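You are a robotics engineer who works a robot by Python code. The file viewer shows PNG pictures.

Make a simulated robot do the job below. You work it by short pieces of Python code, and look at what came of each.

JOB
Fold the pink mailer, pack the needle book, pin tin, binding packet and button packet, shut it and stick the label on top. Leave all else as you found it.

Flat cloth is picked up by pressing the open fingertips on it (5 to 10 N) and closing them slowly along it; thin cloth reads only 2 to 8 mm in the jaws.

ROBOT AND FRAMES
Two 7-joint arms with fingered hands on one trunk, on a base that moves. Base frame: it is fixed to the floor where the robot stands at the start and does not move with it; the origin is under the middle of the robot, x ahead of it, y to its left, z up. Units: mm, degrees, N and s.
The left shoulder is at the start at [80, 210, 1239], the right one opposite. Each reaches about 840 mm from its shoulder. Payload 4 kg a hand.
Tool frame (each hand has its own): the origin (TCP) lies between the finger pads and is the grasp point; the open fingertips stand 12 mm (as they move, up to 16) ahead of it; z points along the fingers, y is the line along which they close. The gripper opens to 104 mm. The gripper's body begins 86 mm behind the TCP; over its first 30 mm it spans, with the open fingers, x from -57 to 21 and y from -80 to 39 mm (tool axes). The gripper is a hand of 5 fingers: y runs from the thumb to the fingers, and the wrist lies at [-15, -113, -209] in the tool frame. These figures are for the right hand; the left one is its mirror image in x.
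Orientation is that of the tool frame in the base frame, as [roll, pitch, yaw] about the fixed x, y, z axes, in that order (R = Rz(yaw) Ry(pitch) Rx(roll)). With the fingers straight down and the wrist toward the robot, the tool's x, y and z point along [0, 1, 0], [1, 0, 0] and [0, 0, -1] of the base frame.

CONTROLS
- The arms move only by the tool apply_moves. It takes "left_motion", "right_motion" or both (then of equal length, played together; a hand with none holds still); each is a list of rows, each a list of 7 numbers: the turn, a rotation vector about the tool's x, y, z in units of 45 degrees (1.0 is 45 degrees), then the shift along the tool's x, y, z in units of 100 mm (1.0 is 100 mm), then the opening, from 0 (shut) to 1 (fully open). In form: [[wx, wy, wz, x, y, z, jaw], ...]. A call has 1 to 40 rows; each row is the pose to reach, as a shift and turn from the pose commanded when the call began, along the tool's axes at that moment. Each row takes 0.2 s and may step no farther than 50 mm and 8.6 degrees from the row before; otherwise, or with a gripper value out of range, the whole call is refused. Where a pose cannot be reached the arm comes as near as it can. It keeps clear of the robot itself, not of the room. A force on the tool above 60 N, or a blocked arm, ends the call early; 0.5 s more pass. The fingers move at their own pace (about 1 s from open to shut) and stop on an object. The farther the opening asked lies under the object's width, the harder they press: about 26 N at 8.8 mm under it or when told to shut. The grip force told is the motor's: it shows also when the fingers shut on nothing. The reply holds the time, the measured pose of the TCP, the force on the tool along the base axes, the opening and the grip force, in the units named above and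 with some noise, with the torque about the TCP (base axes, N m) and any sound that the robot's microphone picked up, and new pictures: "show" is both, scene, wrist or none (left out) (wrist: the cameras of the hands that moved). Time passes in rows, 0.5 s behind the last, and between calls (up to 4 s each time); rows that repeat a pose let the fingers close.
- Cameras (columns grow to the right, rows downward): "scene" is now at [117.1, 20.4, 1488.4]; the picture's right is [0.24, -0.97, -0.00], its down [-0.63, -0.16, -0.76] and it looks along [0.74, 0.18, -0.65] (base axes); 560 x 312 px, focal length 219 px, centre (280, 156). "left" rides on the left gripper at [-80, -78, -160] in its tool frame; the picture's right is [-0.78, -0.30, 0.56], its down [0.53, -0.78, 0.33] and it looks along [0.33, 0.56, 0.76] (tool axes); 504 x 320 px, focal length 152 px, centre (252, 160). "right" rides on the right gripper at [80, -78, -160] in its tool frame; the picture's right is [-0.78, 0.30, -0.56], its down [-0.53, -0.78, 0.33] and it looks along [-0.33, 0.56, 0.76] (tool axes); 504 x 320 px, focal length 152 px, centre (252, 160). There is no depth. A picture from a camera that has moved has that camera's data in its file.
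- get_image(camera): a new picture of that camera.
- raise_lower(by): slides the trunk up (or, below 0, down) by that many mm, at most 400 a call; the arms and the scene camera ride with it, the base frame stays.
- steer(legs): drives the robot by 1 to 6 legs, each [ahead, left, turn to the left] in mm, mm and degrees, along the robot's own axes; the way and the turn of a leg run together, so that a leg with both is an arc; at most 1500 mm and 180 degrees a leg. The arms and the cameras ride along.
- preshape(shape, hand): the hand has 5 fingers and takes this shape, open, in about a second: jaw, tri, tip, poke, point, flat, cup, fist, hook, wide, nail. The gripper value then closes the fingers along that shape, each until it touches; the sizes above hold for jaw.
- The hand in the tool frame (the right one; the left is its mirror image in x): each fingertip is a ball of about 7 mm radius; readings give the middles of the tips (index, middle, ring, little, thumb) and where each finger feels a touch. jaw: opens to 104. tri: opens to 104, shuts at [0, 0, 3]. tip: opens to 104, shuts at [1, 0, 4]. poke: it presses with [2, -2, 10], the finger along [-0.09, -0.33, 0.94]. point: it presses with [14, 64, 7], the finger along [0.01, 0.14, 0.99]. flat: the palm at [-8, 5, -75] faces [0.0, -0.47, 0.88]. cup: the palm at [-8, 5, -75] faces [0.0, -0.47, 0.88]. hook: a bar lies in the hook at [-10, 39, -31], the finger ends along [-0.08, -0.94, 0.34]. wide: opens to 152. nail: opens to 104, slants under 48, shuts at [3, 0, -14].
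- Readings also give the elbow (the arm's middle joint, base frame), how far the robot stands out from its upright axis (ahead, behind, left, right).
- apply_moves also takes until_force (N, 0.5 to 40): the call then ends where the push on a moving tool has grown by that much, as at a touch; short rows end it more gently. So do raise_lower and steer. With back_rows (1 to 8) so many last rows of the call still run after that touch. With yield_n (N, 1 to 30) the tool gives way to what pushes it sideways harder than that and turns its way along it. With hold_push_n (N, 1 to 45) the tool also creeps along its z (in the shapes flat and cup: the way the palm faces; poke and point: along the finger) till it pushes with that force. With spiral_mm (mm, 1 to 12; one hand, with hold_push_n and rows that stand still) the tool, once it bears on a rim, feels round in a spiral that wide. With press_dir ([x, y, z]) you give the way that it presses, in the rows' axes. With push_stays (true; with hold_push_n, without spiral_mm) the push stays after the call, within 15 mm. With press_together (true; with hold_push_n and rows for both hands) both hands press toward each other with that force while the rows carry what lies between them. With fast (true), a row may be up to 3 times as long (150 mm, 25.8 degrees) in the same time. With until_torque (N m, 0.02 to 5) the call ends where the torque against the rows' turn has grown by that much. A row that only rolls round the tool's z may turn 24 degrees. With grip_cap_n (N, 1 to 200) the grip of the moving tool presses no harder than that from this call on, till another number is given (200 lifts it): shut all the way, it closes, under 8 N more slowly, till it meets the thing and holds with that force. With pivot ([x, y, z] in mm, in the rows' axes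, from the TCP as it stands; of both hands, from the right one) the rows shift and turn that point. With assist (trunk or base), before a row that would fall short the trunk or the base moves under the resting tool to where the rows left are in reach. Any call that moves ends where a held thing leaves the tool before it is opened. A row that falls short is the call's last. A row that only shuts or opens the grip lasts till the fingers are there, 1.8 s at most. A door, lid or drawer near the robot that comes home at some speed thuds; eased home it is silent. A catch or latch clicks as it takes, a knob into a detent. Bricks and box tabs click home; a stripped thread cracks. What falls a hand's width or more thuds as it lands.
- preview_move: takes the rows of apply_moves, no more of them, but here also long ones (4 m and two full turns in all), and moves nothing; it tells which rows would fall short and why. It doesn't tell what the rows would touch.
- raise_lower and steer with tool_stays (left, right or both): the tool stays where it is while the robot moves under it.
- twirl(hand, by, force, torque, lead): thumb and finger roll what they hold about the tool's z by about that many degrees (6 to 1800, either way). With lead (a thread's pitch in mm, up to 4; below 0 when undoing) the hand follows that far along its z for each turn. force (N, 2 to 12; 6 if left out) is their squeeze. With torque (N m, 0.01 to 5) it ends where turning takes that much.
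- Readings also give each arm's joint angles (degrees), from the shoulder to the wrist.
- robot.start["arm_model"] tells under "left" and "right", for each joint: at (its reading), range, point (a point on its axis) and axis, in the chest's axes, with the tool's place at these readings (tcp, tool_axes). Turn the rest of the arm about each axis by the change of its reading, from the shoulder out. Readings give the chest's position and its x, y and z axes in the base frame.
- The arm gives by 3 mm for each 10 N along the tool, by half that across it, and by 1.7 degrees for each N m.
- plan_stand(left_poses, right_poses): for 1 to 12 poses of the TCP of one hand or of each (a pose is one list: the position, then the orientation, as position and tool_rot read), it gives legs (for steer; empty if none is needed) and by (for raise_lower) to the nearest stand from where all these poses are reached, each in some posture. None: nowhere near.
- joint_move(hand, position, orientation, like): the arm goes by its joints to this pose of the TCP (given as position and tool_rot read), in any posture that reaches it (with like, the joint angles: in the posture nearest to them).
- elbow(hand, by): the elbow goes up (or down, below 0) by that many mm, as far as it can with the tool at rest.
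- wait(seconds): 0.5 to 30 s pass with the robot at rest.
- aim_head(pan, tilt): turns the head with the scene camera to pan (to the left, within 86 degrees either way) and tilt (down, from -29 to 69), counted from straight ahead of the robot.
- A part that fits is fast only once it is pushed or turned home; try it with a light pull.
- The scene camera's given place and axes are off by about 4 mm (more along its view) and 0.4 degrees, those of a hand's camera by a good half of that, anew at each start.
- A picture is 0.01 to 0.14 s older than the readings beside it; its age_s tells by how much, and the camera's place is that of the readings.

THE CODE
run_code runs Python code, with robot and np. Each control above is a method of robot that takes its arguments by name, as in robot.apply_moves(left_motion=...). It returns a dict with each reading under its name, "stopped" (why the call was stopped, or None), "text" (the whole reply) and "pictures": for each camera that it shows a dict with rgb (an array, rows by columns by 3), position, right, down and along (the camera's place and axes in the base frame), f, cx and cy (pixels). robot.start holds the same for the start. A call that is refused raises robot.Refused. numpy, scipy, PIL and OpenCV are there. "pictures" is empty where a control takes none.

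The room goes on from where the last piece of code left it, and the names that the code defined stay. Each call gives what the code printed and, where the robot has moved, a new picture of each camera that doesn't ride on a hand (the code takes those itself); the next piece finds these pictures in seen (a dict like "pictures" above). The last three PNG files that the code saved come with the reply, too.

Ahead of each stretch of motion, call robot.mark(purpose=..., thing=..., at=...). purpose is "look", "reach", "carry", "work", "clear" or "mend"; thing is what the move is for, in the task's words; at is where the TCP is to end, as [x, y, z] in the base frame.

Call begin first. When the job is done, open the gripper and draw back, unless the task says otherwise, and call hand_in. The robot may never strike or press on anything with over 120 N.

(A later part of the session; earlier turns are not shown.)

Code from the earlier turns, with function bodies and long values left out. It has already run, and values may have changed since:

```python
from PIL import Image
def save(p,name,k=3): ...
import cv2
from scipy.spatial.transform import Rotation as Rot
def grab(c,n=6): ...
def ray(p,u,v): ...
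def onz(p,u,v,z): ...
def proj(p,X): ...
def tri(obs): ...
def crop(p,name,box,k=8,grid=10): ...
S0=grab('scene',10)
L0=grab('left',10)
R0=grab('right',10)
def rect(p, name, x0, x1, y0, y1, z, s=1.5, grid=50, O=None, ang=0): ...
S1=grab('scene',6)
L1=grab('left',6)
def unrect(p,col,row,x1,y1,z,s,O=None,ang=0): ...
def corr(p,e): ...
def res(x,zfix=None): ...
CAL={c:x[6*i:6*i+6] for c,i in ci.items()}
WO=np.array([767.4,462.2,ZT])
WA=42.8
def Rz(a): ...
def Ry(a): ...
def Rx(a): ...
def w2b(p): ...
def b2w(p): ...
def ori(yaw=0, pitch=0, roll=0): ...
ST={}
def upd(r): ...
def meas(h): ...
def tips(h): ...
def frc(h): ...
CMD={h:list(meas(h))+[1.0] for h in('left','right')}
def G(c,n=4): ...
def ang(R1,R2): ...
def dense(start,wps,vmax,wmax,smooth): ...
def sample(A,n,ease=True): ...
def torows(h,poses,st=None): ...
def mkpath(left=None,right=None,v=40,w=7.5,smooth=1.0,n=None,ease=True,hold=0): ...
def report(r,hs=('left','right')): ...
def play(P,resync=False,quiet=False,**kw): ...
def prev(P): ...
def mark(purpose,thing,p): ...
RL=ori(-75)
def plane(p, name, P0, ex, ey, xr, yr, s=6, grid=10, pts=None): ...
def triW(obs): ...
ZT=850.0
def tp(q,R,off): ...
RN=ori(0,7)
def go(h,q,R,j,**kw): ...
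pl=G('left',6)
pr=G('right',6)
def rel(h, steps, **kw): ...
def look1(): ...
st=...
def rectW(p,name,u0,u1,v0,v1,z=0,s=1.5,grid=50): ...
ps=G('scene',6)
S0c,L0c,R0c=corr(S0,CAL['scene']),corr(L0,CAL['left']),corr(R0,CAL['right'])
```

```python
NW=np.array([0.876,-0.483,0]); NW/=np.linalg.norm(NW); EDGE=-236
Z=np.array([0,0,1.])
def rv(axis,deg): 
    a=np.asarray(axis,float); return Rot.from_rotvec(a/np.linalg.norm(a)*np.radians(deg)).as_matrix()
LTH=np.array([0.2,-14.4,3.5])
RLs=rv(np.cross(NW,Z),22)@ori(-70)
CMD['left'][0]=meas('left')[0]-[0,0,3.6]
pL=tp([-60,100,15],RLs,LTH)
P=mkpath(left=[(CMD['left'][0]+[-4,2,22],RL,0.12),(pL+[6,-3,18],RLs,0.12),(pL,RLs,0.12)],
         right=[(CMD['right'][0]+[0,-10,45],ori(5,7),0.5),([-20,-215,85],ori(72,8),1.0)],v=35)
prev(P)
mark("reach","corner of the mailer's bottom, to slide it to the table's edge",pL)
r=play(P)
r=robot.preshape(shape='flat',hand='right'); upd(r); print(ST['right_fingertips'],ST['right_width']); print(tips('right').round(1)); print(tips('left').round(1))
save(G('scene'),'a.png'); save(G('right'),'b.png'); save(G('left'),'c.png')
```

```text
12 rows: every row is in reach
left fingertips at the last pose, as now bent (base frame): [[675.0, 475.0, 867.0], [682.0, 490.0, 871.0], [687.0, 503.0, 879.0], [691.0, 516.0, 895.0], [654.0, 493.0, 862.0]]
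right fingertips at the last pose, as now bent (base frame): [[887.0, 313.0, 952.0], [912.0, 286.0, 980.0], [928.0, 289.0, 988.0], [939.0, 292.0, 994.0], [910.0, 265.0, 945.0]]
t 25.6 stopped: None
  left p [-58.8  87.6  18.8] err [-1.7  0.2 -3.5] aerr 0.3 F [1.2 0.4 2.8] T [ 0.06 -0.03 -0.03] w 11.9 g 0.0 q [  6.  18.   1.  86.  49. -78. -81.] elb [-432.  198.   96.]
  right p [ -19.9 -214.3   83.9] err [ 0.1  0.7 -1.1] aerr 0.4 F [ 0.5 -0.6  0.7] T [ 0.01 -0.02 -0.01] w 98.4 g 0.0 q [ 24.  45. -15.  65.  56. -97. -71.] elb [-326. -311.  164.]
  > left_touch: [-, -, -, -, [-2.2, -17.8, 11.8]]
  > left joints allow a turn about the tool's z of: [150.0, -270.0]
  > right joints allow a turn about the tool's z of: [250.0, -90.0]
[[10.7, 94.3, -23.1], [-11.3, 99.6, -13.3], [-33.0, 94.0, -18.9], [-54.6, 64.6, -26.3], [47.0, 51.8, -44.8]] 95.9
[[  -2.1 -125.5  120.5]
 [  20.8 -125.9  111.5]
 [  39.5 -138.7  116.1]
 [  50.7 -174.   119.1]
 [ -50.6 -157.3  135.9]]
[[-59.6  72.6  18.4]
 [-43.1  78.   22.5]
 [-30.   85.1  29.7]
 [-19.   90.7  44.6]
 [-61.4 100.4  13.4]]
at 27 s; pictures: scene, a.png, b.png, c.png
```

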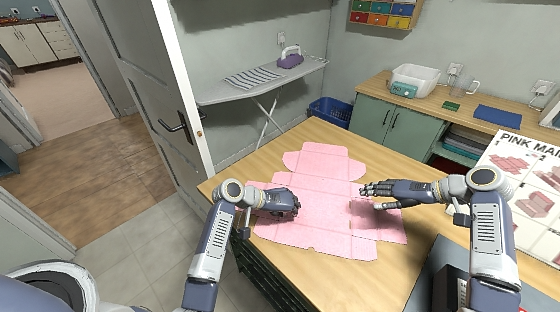

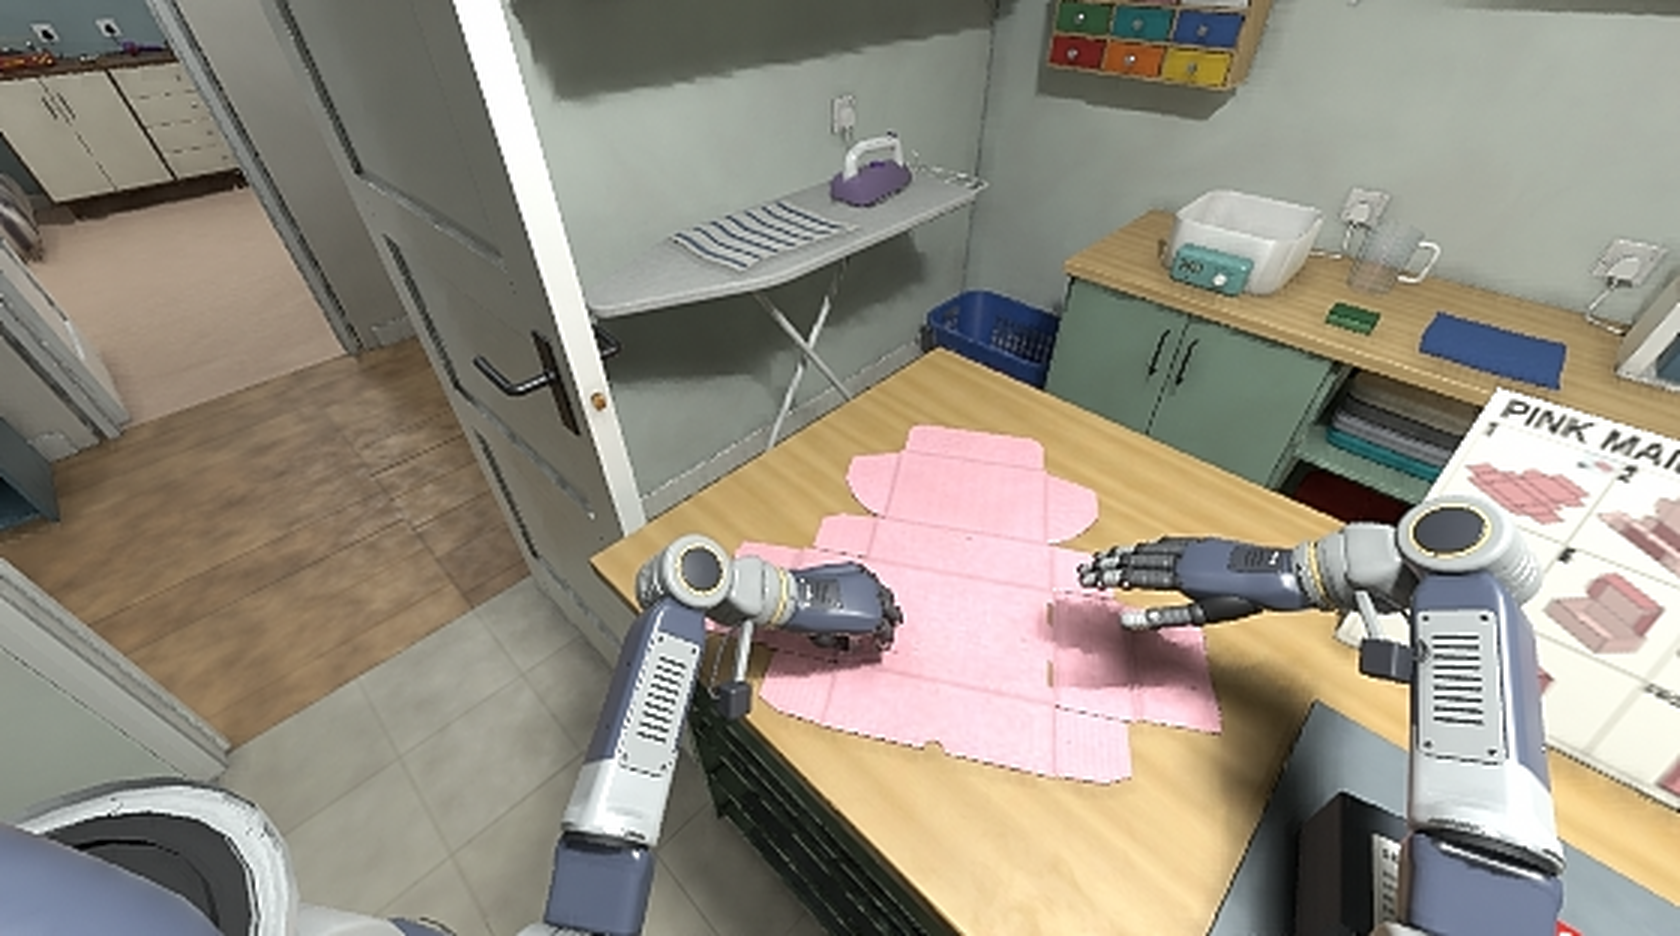

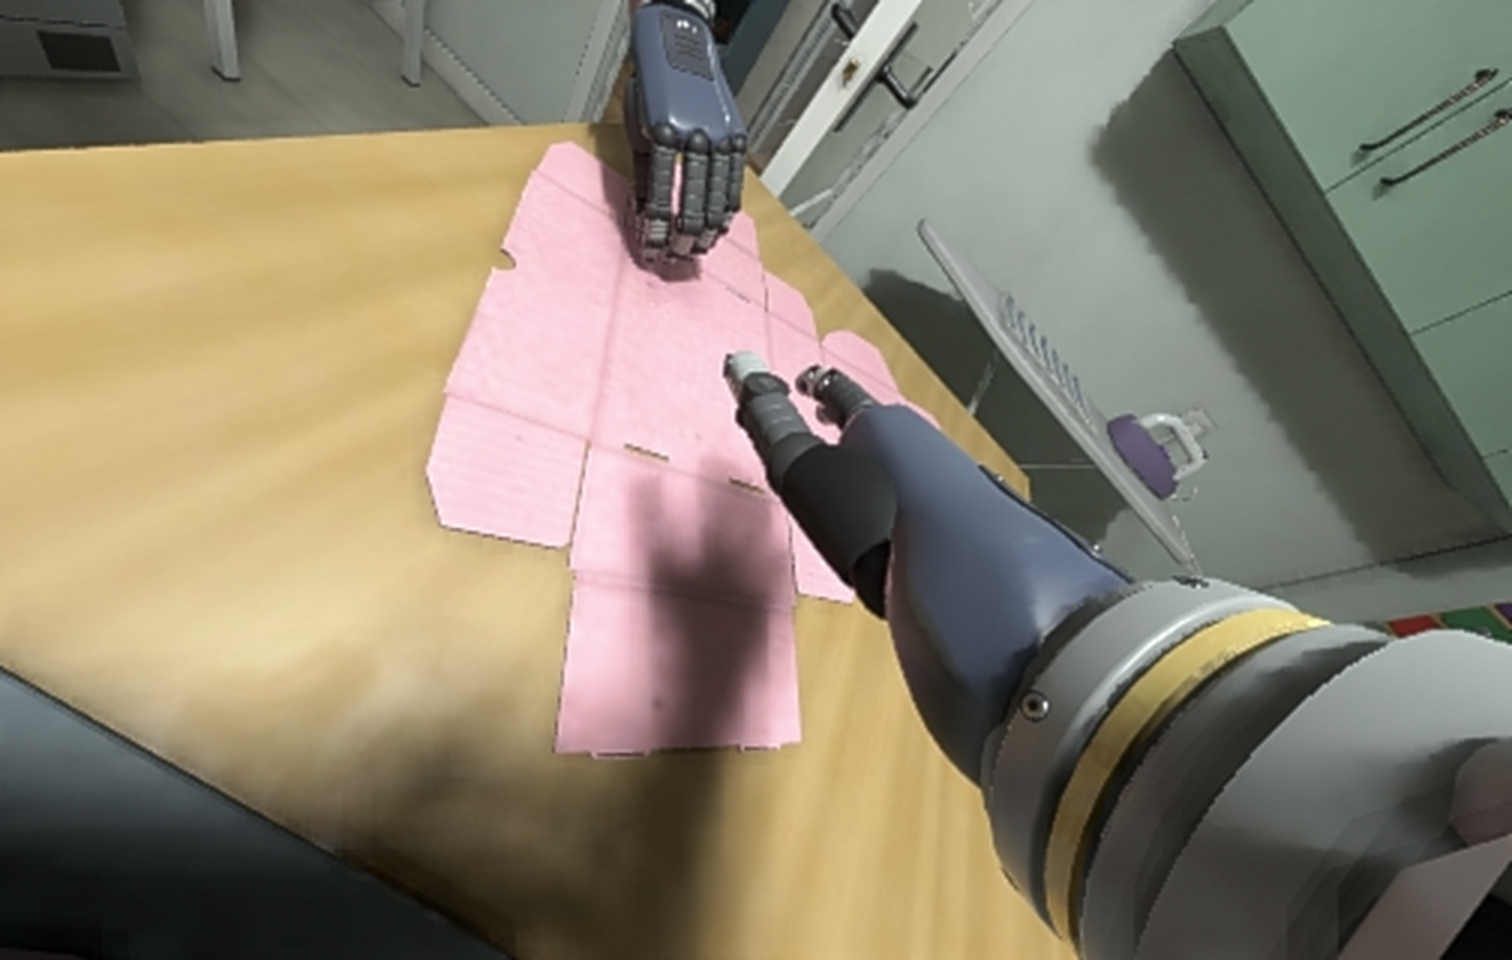

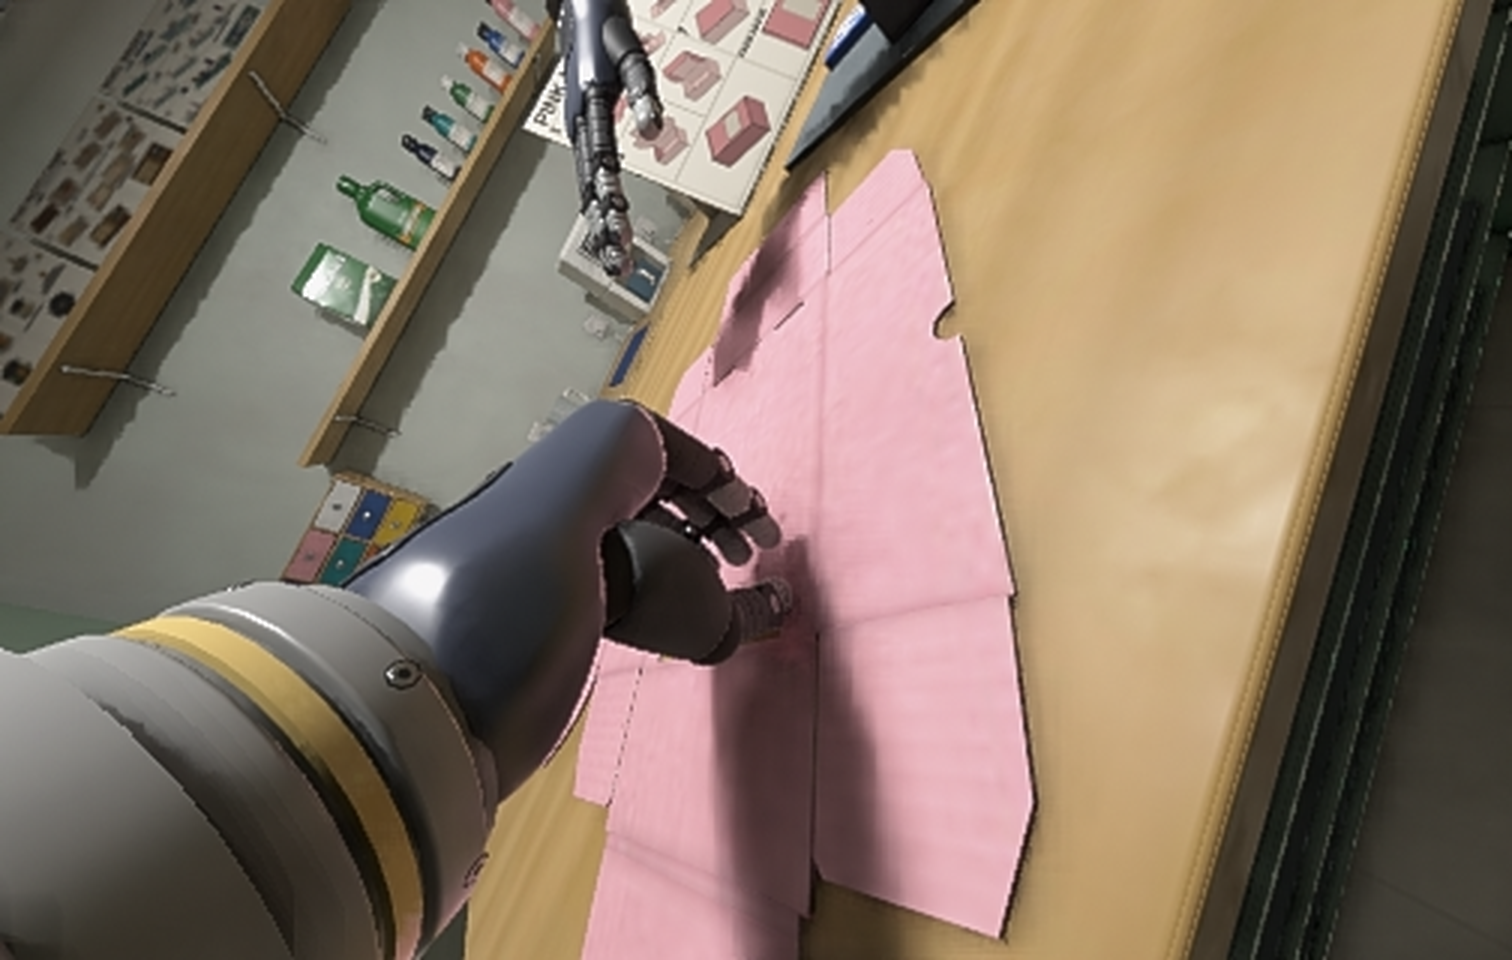

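```python
A_,B_,H_=76.5,117.,78.
def T4(R=np.eye(3),t=(0,0,0)):
    M=np.eye(4);M[:3,:3]=R;M[:3,3]=t;return M
def hinge(p,ax,deg):
    R=rv(ax,deg) if deg else np.eye(3); p=np.array(p,float); return T4(R,p-R@p)
BX=dict(u=-1.,v=0.,a=0.,z=1.5,rx=0.,ry=0.,F=0.,K=0.,lid=0.,tuck=0.,eFL=0.,eFR=0.,eKL=0.,eKR=0.,dL=0.,dR=0.,oL=0.,oR=0.,sL=0.,sR=0.,iL=0.,iR=0.)
def boxT(b): return T4(Rz(b['a'])@Ry(b['ry'])@Rx(b['rx']),(b['u'],b['v'],b['z']))
def model(b):
    T=boxT(b); o={}
    def put(n,M,pts): o[n]=(np.c_[np.array(pts,float),np.zeros(len(pts)),np.ones(len(pts))]@M.T)[:,:3]
    put('bottom',T,[(-A_,-B_),(A_,-B_),(A_,B_),(-A_,B_)])
    E=114.5
    TF=T@hinge((-A_,0,0),(0,1,0),b['F']); put('front',TF,[(-A_,-E),(-A_,E),(-A_-78,E),(-A_-78,10),(-A_-70,7),(-A_-67.5,0),(-A_-70,-7),(-A_-78,-10),(-A_-78,-E)])
    TK=T@hinge((A_,0,0),(0,-1,0),b['K']); put('back',TK,[(A_,-E),(A_+78.5,-E),(A_+78.5,E),(A_,E)])
    U1=A_+78.5; TL=TK@hinge((U1,0,0),(0,-1,0),b['lid']); put('lid',TL,[(U1,-106.5),(U1+148,-106.5),(U1+148,106.5),(U1,106.5)])
    U2=U1+148; TT=TL@hinge((U2,0,0),(0,-1,0),b['tuck']); put('tuck',TT,[(U2,-102),(U2+55,-102),(U2+67,-97),(U2+73,-85),(U2+73,85),(U2+67,97),(U2+55,102),(U2,102)])
    ear=[(2,0),(76,0),(73,50),(61,72.5),(2,72.5)]
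    for s,n in((1,'L'),(-1,'R')):
        put('eF'+n,TF@hinge((0,s*E,0),(s,0,0),b['eF'+n]),[(-A_-x,s*(E+e)) for x,e in ear])
        put('eK'+n,TK@hinge((0,s*E,0),(s,0,0),b['eK'+n]),[(A_+x,s*(E+e)) for x,e in ear])
        put('d'+n,TL@hinge((0,s*106.5,0),(s,0,0),b['d'+n]),[(U1+x,s*(106.5+e)) for x,e in[(2,0),(142,0),(120,69),(66,69),(36,50),(12,26)]])
        To=T@hinge((0,s*B_,0),(s,0,0),b['o'+n]); put('o'+n,To,[(-76.5,s*B_),(76.5,s*B_),(76.5,s*195.5),(-76.5,s*195.5)])
        Ts=To@hinge((0,s*195.5,0),(s,0,0),b['s'+n]); put('s'+n,Ts,[(-74,s*195.5),(74,s*195.5),(74,s*202),(-74,s*202)])
        Ti=Ts@hinge((0,s*202,0),(s,0,0),b['i'+n]); put('i'+n,Ti,[(-73,s*202),(73,s*202),(71,s*278.5),(-71,s*278.5)])
    return o
def projpoly(p,poly):
    P=w2b(poly); d=(P-p['position'])@p['along']; out=[]
    for i in range(len(P)):
        j=(i+1)%len(P)
        if d[i]>8: out.append(P[i])
        if (d[i]>8)!=(d[j]>8): out.append(P[i]+(P[j]-P[i])*(8-d[i])/(d[j]-d[i]))
    return proj(p,np.array(out)) if len(out)>2 else None
def overlay(p,name,b,k=3,box=None,gamma=1,pts=None):
    h,w=p['rgb'].shape[:2]; box=box or(0,0,w,h)
    im=np.array(Image.fromarray(np.clip(255*(p['rgb']/255)**gamma,0,255).astype(np.uint8)).crop(box).resize(((box[2]-box[0])*k,(box[3]-box[1])*k),Image.BICUBIC))
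    if b:
      for n,poly in model(b).items():
        q=projpoly(p,poly)
        if q is not None: cv2.polylines(im,[np.round((q-box[:2])*k*8).astype(np.int32)],True,(0,160,255),1,cv2.LINE_AA,3)
    for q in (pts if pts is not None else []):
        c=(proj(p,w2b(q))-box[:2])*k; cv2.circle(im,(int(c[0]),int(c[1])),3,(0,255,0),-1)
    if k>3:
        for u in range((box[0]//10+1)*10,box[2],10): cv2.line(im,((u-box[0])*k,0),((u-box[0])*k,6),(255,255,0),1); cv2.putText(im,str(u),((u-box[0])*k-12,18),0,0.35,(255,255,0),1)
        for v in range((box[1]//10+1)*10,box[3],10): cv2.line(im,(0,(v-box[1])*k),(6,(v-box[1])*k),(255,255,0),1); cv2.putText(im,str(v),(8,(v-box[1])*k+4),0,0.35,(255,255,0),1)
    if name: Image.fromarray(im).save(name)
    return im
def classes(p):
    a=p['rgb']+1.; R_,G_,Bl=a[...,0],a[...,1],a[...,2]
    pink=((R_-G_)/R_>0.09)&((Bl-G_)/R_>-0.02)&(R_>85)
    wood=((G_-Bl)/R_>0.10)&(R_>G_)&(R_>50)
    return pink,wood
def sil(p,b,k=4):
    h,w=p['rgb'].shape[:2]; m=np.zeros((h*k,w*k),np.uint8)
    for n,poly in model(b).items():
        q=projpoly(p,poly)
        if q is not None: cv2.fillPoly(m,[np.round((q*k-.5)*8).astype(np.int32)],255,cv2.LINE_8,3)
    return cv2.resize(m,(w,h),interpolation=cv2.INTER_AREA)/255.
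def fitbox(pics,b,keys,iters=8,prior=0.003):
    b=dict(b); C=[classes(p) for p in pics]
    for it in range(iters):
        sg=3 if it<iters//2 else 1.0
        def res(bb):
            out=[]
            for p,(pk,wd) in zip(pics,C):
                s=sil(p,bb); e=((s-1)*pk+s*wd).astype(np.float32)
                out.append(cv2.GaussianBlur(e,(0,0),sg)[::2,::2].ravel())
            return np.concatenate(out)
        r0=res(b); J=[]
        for k in keys:
            d=1.5 if k not in('a','rx','ry') else 0.5
            b1=dict(b);b1[k]+=d;b2=dict(b);b2[k]-=d; J.append((res(b1)-res(b2))/(2*d))
        J=np.array(J).T; Hs=J.T@J
        st=-np.linalg.solve(Hs+prior*np.eye(len(keys))+0.02*np.diag(np.diag(Hs)),J.T@r0)
        for k,s in zip(keys,np.clip(st,-12,12)): b[k]+=float(s)
    print({k:round(b[k],1) for k in keys},'rms %.4f'%np.sqrt((r0**2).mean()))
    return b
def snap():
    global ps,pl,pr
    ps,pl,pr=G('scene'),G('left'),G('right')
snap()
for p in (ps,pl,pr): fitbox([p],BX,['u','v','a'])
BX=fitbox([ps,pl,pr],BX,['u','v','a'])
overlay(ps,'a.png',BX,6,(200,120,440,280));overlay(pr,'b.png',BX);
```

```text
{'u': 3.1, 'v': -0.2, 'a': 1.2} rms 0.0611
{'u': 5.0, 'v': -0.7, 'a': 1.0} rms 0.0582
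{'u': 6.0, 'v': -1.8, 'a': 0.8} rms 0.0358
{'u': 5.1, 'v': -0.9, 'a': 1.0} rms 0.0541
at 27 s; pictures: a.png, b.png
```

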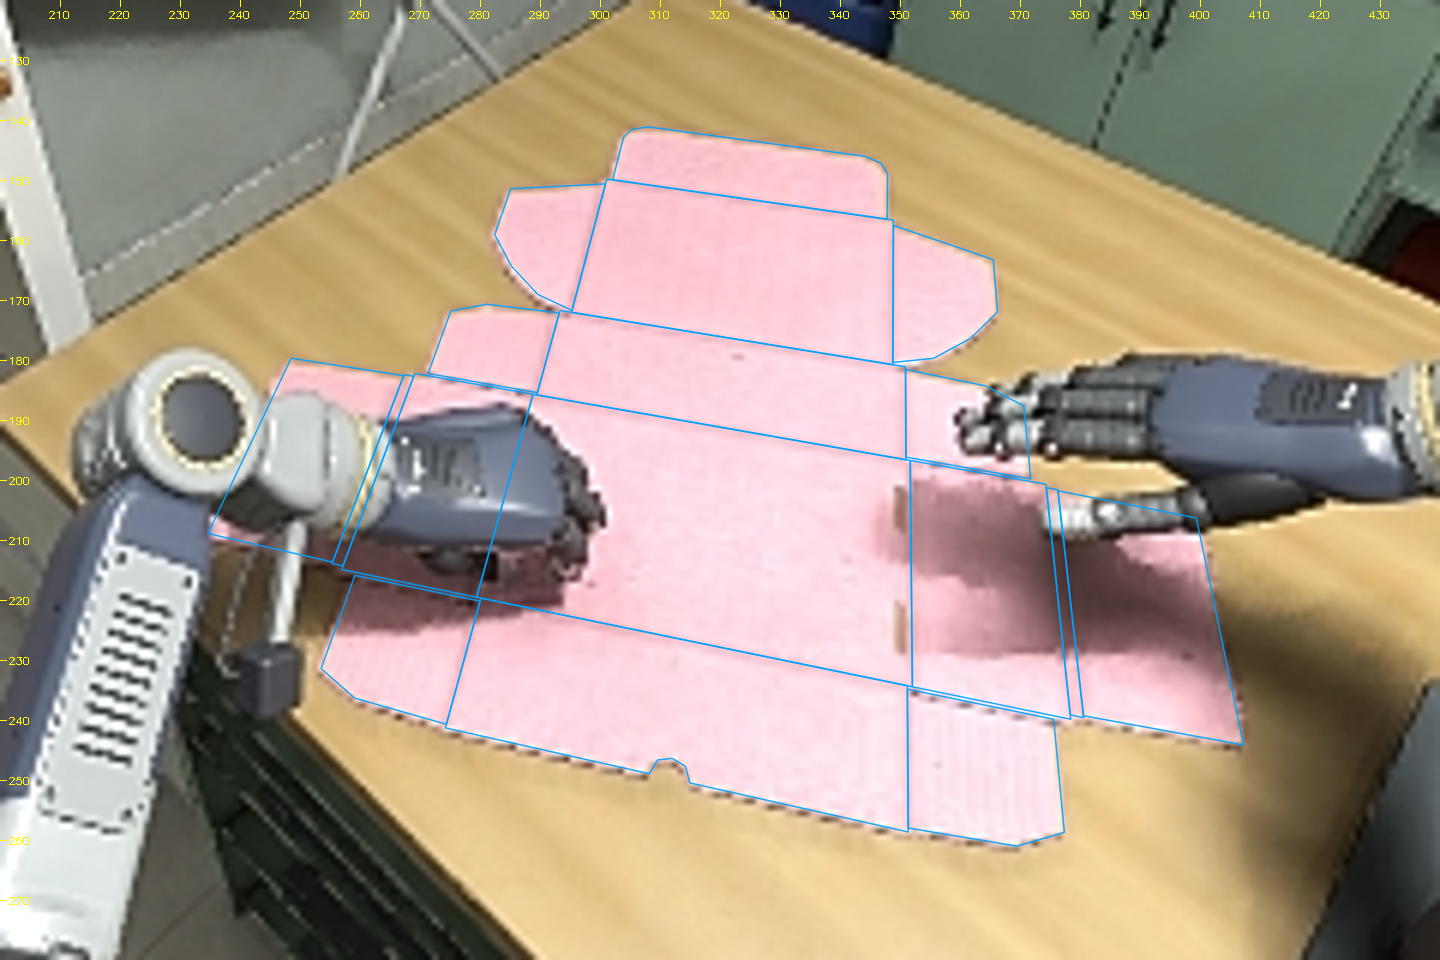

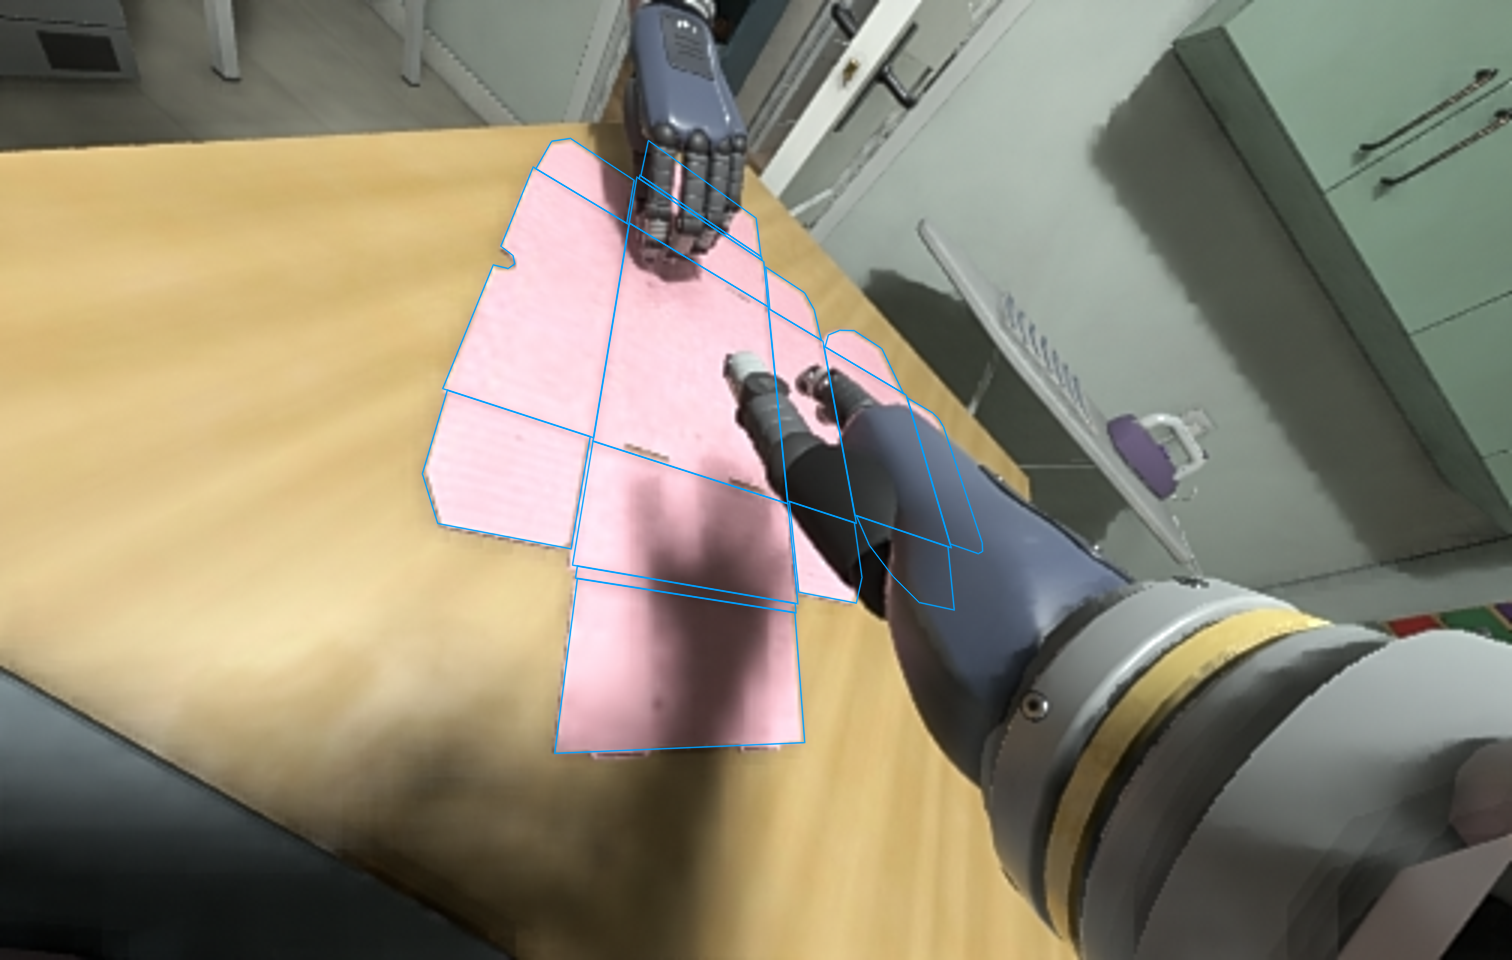

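```python
def resync(h):
    p,R=meas(h); F=R.T@frc(h)
    if np.linalg.norm(F)<1.5: F=F*0
    CMD[h]=[p-R@(F*np.array([.15,.15,.3])),CMD[h][1],CMD[h][2]]
def pdir(h,d): return [float(x) for x in CMD[h][1].T@np.asarray(d,float)]
resync('left')
q=CMD['left'][0]-NW*125
mark("carry","pink mailer, to the table's edge",q-NW*54)
P=mkpath(left=[(q,RLs,0.12)],v=16); P['left']=[CMD['left']]+P['left']
r=play(P,hold_push_n=4,press_dir=pdir('left',-Z))
print(tips('left').round(1))
snap(); BX['u']-=109;BX['v']+=60
BX=fitbox([ps,pr],BX,['u','v','a'])
overlay(ps,'a.png',BX,6,(170,120,420,290));
```

```text
t 29.1 stopped: None
  left p [-168.3  146.7   19.8] err [ 0.1 -0.1  1.3] aerr 0.0 F [ 1.9 -1.3  5.1] T [ 0.06 -0.04 -0.05] w 13.1 g 0.1 q [ 15.   1.   8. 104.  54. -91. -89.] elb [-524.  188.   91.]
  right p [ -19.9 -214.5   83.8] err [ 0.1  0.5 -1.2] aerr 0.4 F [ 0.  -0.6 -0.5] T [ 0.02 -0.04  0.01] w 95.9 g 0.0 q [ 24.  45. -15.  65.  56. -97. -71.] elb [-326. -311.  164.]
  > left_touch: [-, -, -, -, [-2.7, -17.2, 12.3]]
  > left joints allow a turn about the tool's z of: [230.0, -80.0]
[[-169.5  131.9   19. ]
 [-153.   137.3   23.1]
 [-139.9  144.4   30.3]
 [-128.9  150.    45.2]
 [-171.4  159.6   14. ]]
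{'u': -83.6, 'v': 52.1, 'a': 5.7} rms 0.0632
at 29 s; pictures: scene, a.png
```

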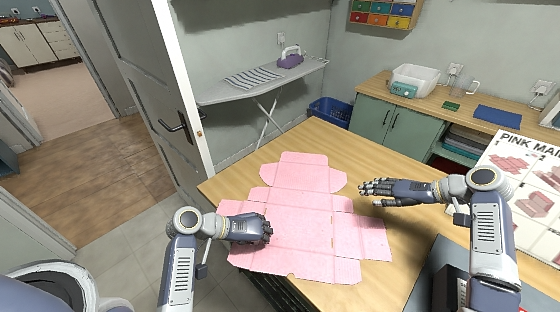

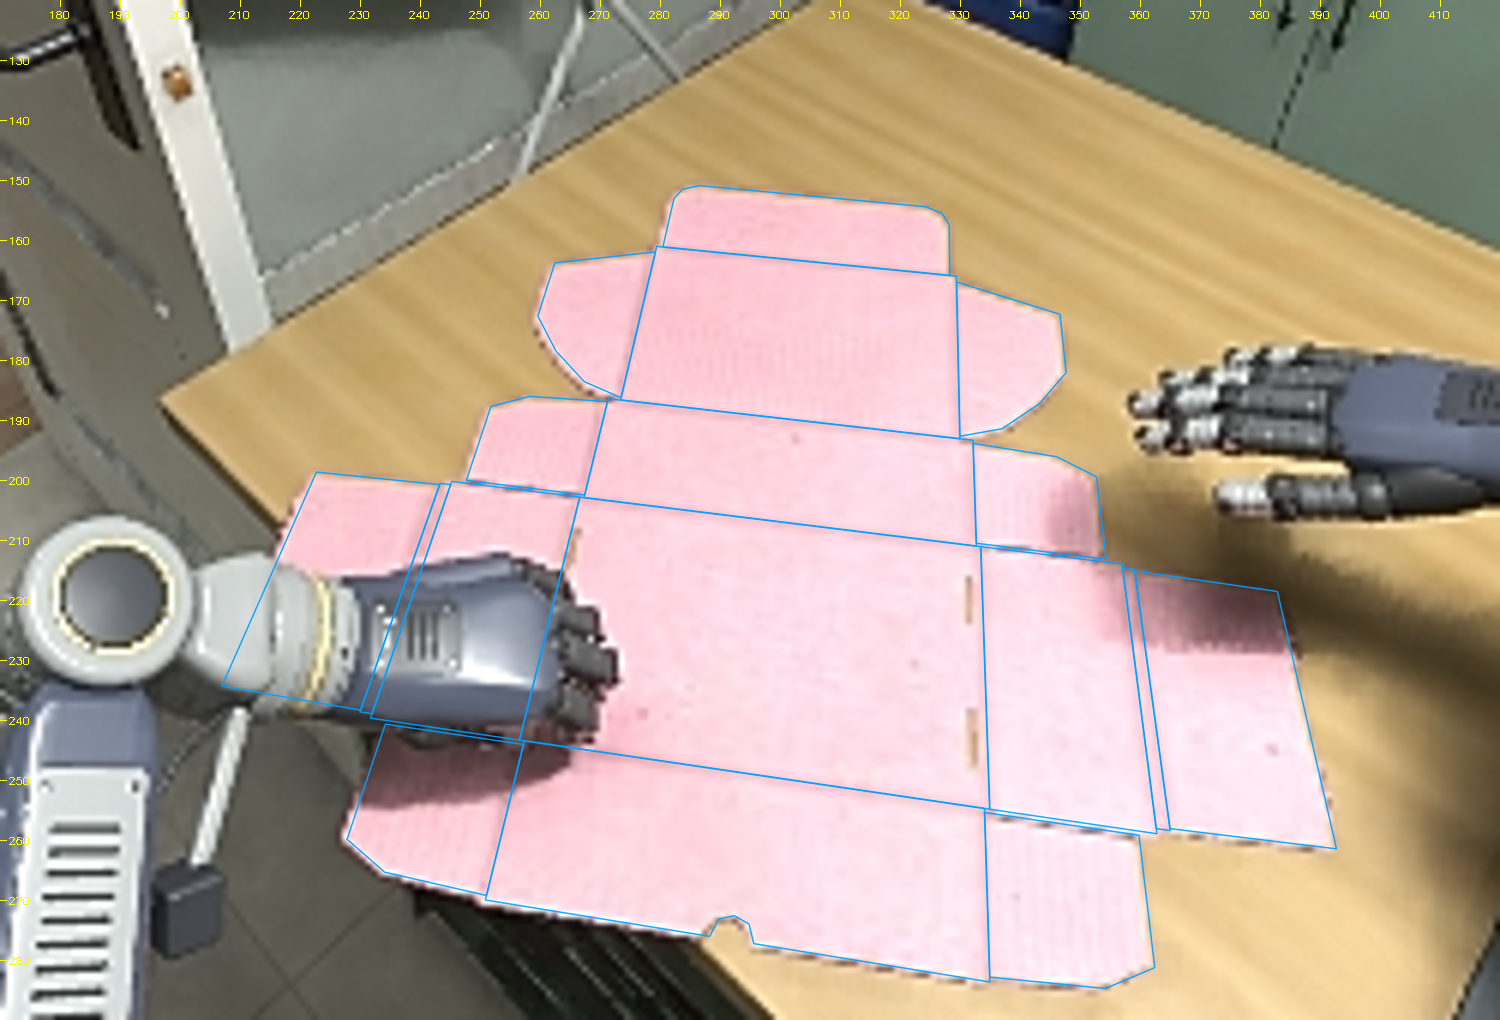

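```python
def bw(p,b=None): 
    T=boxT(b or BX); return np.asarray(p,float)@T[:3,:3].T+T[:3,3]
def wb(p,b=None):
    T=boxT(b or BX); return (np.asarray(p,float)-T[:3,3])@T[:3,:3]
LTO=np.array([0,-58.9,3.0])
q=bw([-58,101,0]); q[2]=17
p1=tp(q,RLs,LTO)
mark("mend","thumb on the bottom's corner",p1)
P=mkpath(left=[(CMD['left'][0]+[0,0,14],RLs,0.2),(p1+[0,0,10],RLs,1.0),(p1,RLs,1.0)],v=20)
r=play(P,quiet=True)
r=play(mkpath(left=[(p1-[0,0,10],RLs,1.0)],v=2.5,ease=False),until_force=2.5)
print(tips('left').round(1), wb(tips('left')[4]))
```

```text
t 32.3 stopped: stopped in row 4 (left hand): the force on the tool changed by as much as was asked; the commanded pose now lies on the row's line, as far along as the tool got
  left p [-135.3   94.9   30.6] err [0. 0. 0.] aerr 0.0 F [ 0.3 -1.2 -0.1] T [-0.02  0.02  0.  ] w 97.8 g 0.0 q [  8.   5.   2. 102.  50. -83. -80.] elb [-501.  194.   86.]
  right p [ -18.2 -214.1   84. ] err [ 1.8  0.9 -1. ] aerr 0.4 F [ 0.2 -0.6  0. ] T [0.01 0.01 0.03] w 95.9 g 0.0 q [ 24.  45. -15.  64.  56. -97. -71.] elb [-326. -311.  164.]
  > left joints allow a turn about the tool's z of: [230.0, -160.0]
  > stopped in row 4 (left hand): the force on the tool changed by as much as was asked; the commanded pose now lies on the row's line, as far along as the tool got
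[[-122.3   39.6   42.7]
 [-106.5   44.9   46.4]
 [ -91.9   50.1   54. ]
 [ -85.5   62.5   74.8]
 [-152.7  149.6   12.9]] [-59.15716464 103.820715    11.38442991]
at 32 s; pictures: scene
```

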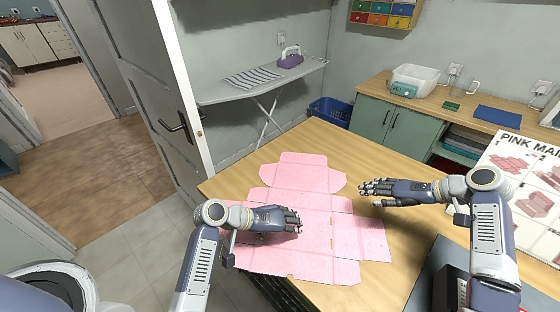

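```python
p0=CMD['left'][0].copy()
st=[[0,0,-2.2]]+[-NW*d+[0,0,-2.2-dz] for d,dz in[(5,0),(15,0),(27,0),(39,0),(51,0.5),(62,2.5),(71,5),(76,8),(78,10),(78,10),(78,10)]]
mark("work","tip the lid end of the mailer up over the table's edge",p0+st[-1])
r=rel('left',st)
print(tips('left').round(1))
snap(); save(ps,'a.png');save(pr,'b.png');save(pl,'c.png')
```

```text
t 35.5 stopped: None
  left p [-202.8  131.4   16.8] err [ 0.8 -1.2 -1.6] aerr 0.2 F [-1.3  0.5  2.1] T [0.19 0.1  0.05] w 97.7 g 0.1 q [ 13.  -7.   8. 111.  54. -89. -90.] elb [-560.  177.   94.]
  right p [ -18.6 -214.1   84. ] err [ 1.4  0.9 -1. ] aerr 0.4 F [ 0.6 -0.2 -0.3] T [-0.03  0.03 -0.01] w 95.9 g 0.0 q [ 24.  45. -15.  64.  56. -97. -71.] elb [-326. -311.  164.]
  > left_mean force: [-0.83, -0.29, 3.11]
  > left_touch: [-, -, -, -, [1.1, -62.4, 7.6]]
  > right_mean force: [0.21, 0.12, 0.29]
  > left joints allow a turn about the tool's z of: [50.0, -60.0]
[[-189.9   76.    28.7]
 [-174.2   81.3   32.4]
 [-159.5   86.3   40. ]
 [-153.    98.7   60.8]
 [-220.1  183.2    0.6]]
at 36 s; pictures: scene, a.png, b.png, c.png
```

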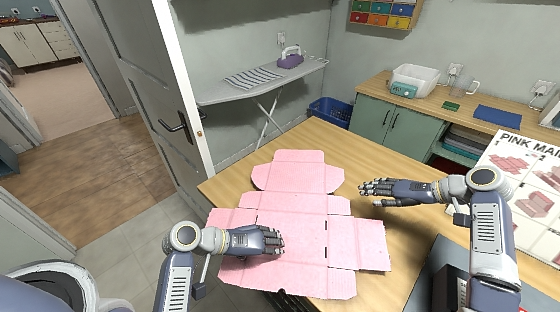

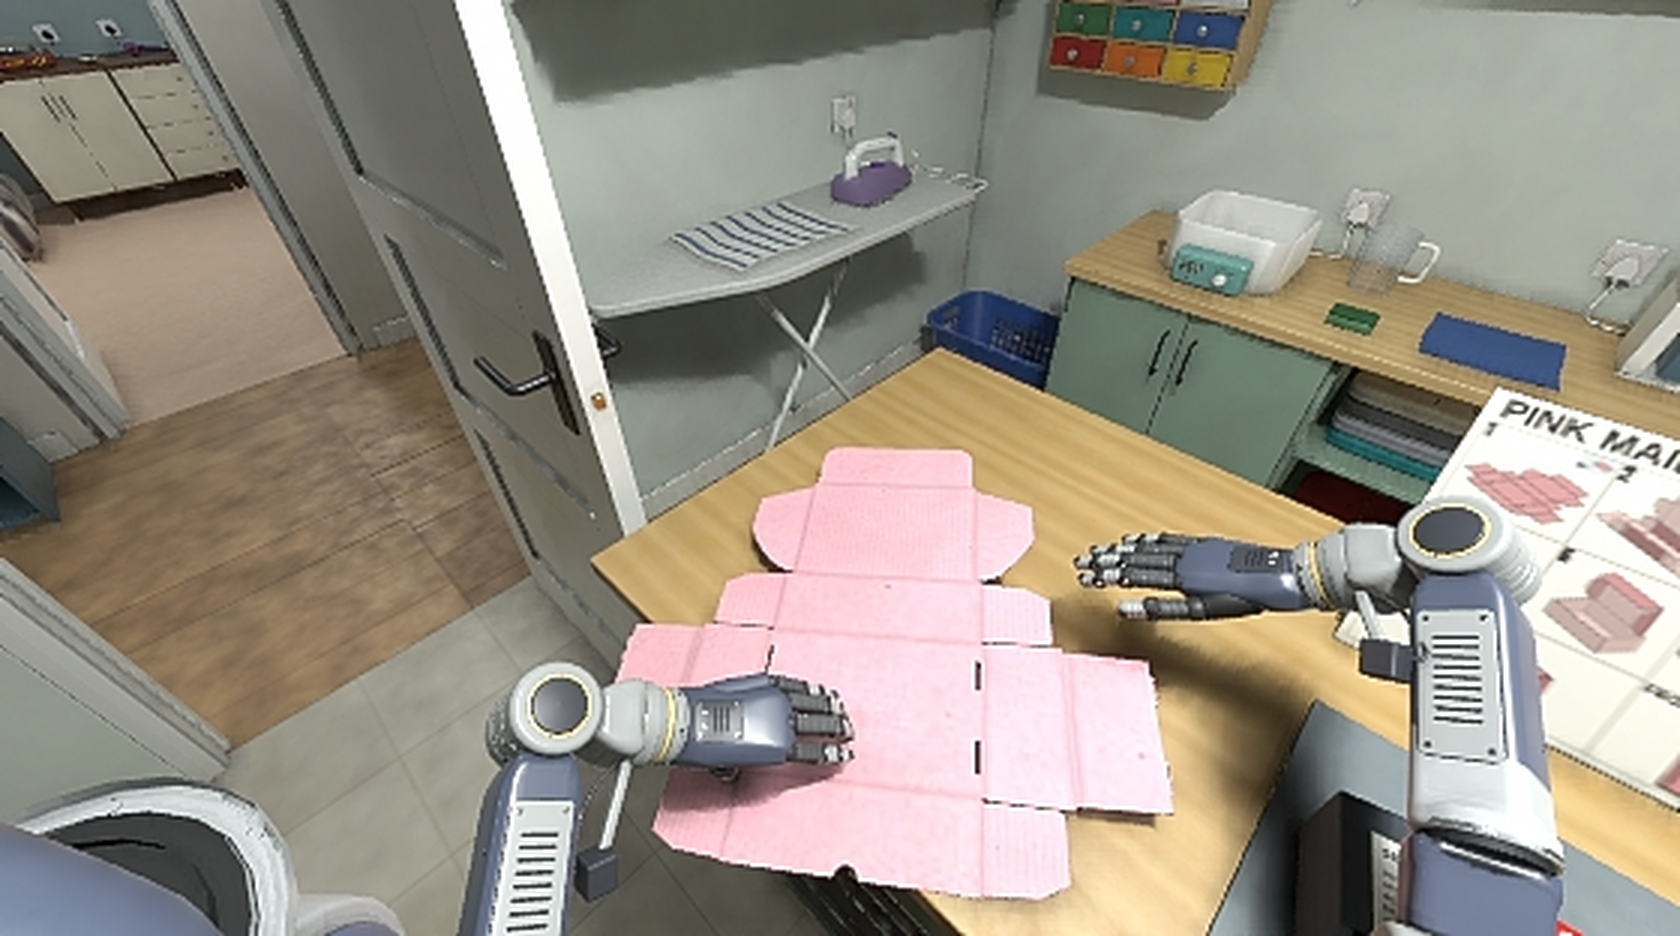

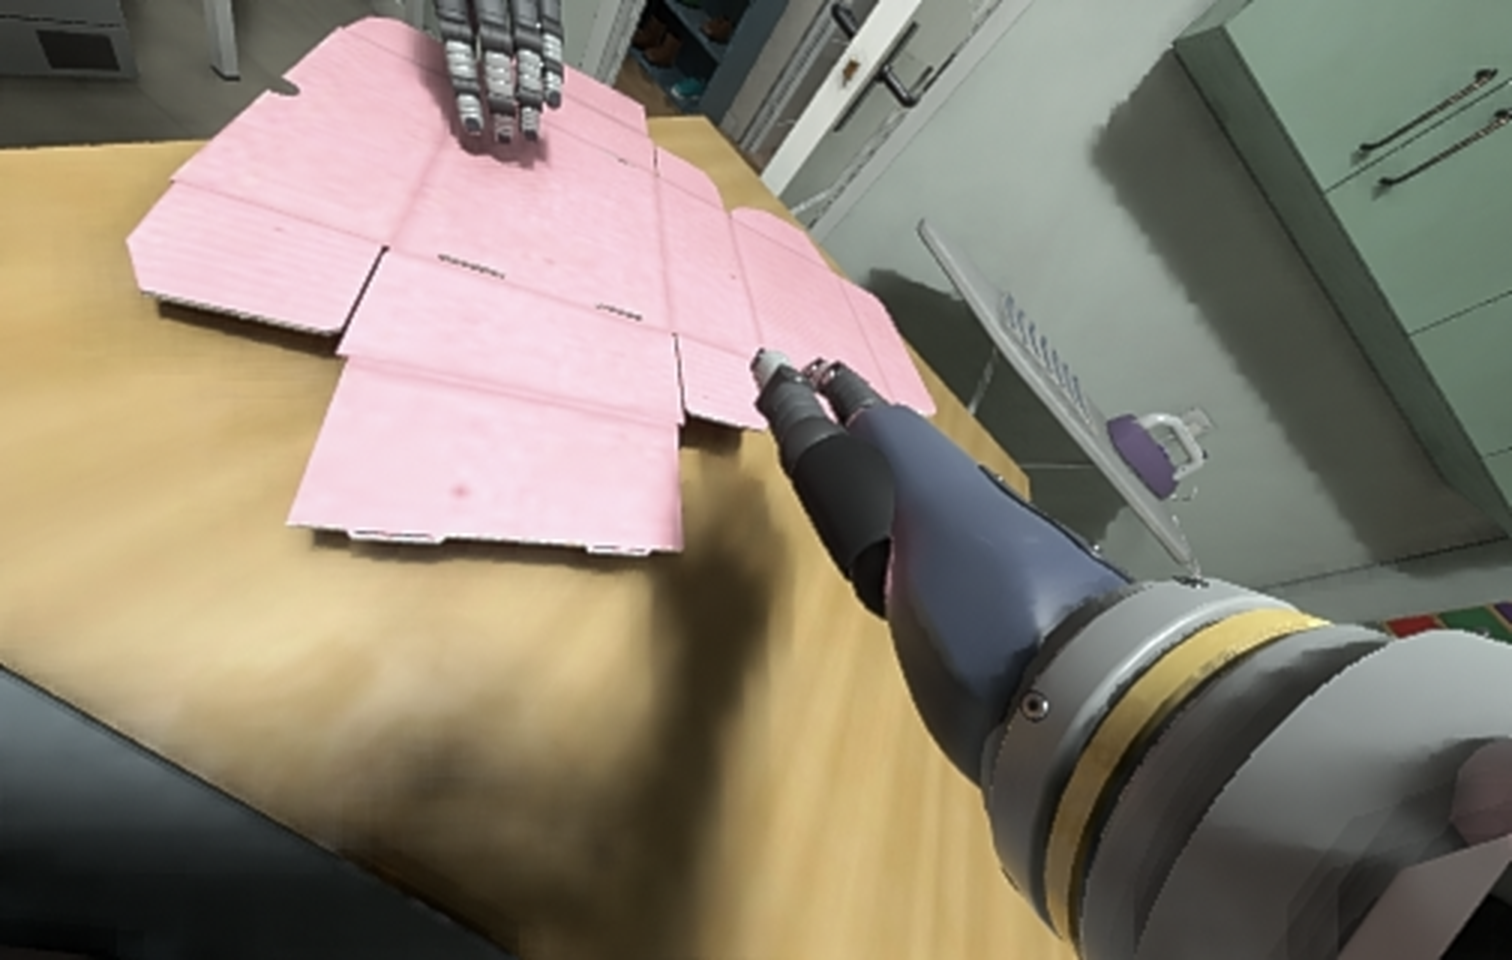

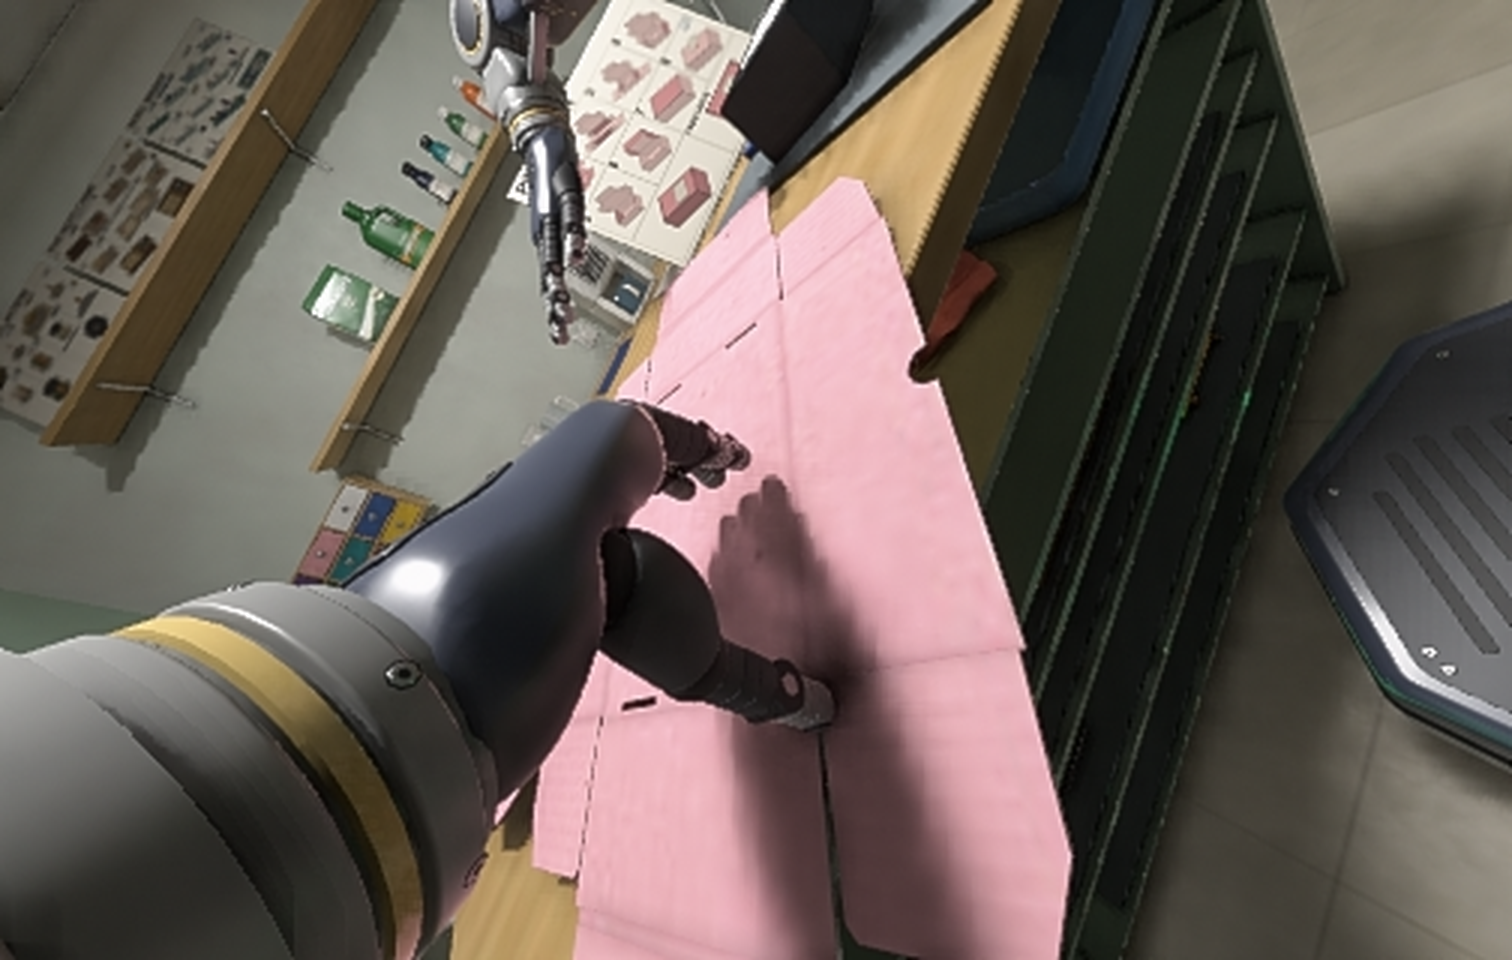

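```python
b=dict(BX);b.update(u=-137,v=80,a=8,z=15,rx=-6,ry=-9,K=-6,lid=-4,oR=-2)
b=fitbox([ps,pr,pl],b,['u','v','a','z','rx','ry','K','lid','oR'],iters=12)
BX=b
overlay(ps,'a.png',BX,6,(170,130,420,310));overlay(pr,'b.png',BX);
m=model(BX)
for k in('bottom','dR','eKR','tuck','iR'): print(k,m[k].round(0).tolist())
print(wb(tips('left')[4]))
```

```text
{'u': -126.9, 'v': 69.8, 'a': 6.5, 'z': 14.7, 'rx': -5.3, 'ry': -8.2, 'K': -2.9, 'lid': -1.1, 'oR': 0.1} rms 0.0506
bottom [[-190.0, -55.0, 15.0], [-40.0, -38.0, 36.0], [-63.0, 194.0, 15.0], [-214.0, 177.0, -7.0]]
dR [[39.0, -18.0, 43.0], [178.0, -4.0, 53.0], [163.0, -74.0, 58.0], [109.0, -80.0, 54.0], [77.0, -64.0, 50.0], [51.0, -43.0, 46.0]]
eKR [[-38.0, -35.0, 36.0], [35.0, -27.0, 43.0], [37.0, -77.0, 47.0], [27.0, -100.0, 48.0], [-31.0, -107.0, 43.0]]
tuck [[183.0, 2.0, 53.0], [238.0, 7.0, 57.0], [249.0, 14.0, 57.0], [254.0, 26.0, 57.0], [237.0, 195.0, 41.0], [230.0, 206.0, 39.0], [217.0, 210.0, 38.0], [163.0, 204.0, 34.0]]
iR [[-179.0, -139.0, 23.0], [-35.0, -122.0, 44.0], [-29.0, -198.0, 51.0], [-169.0, -214.0, 30.0]]
[-80.96906185 123.030357     8.70320752]
at 36 s; pictures: a.png, b.png
```

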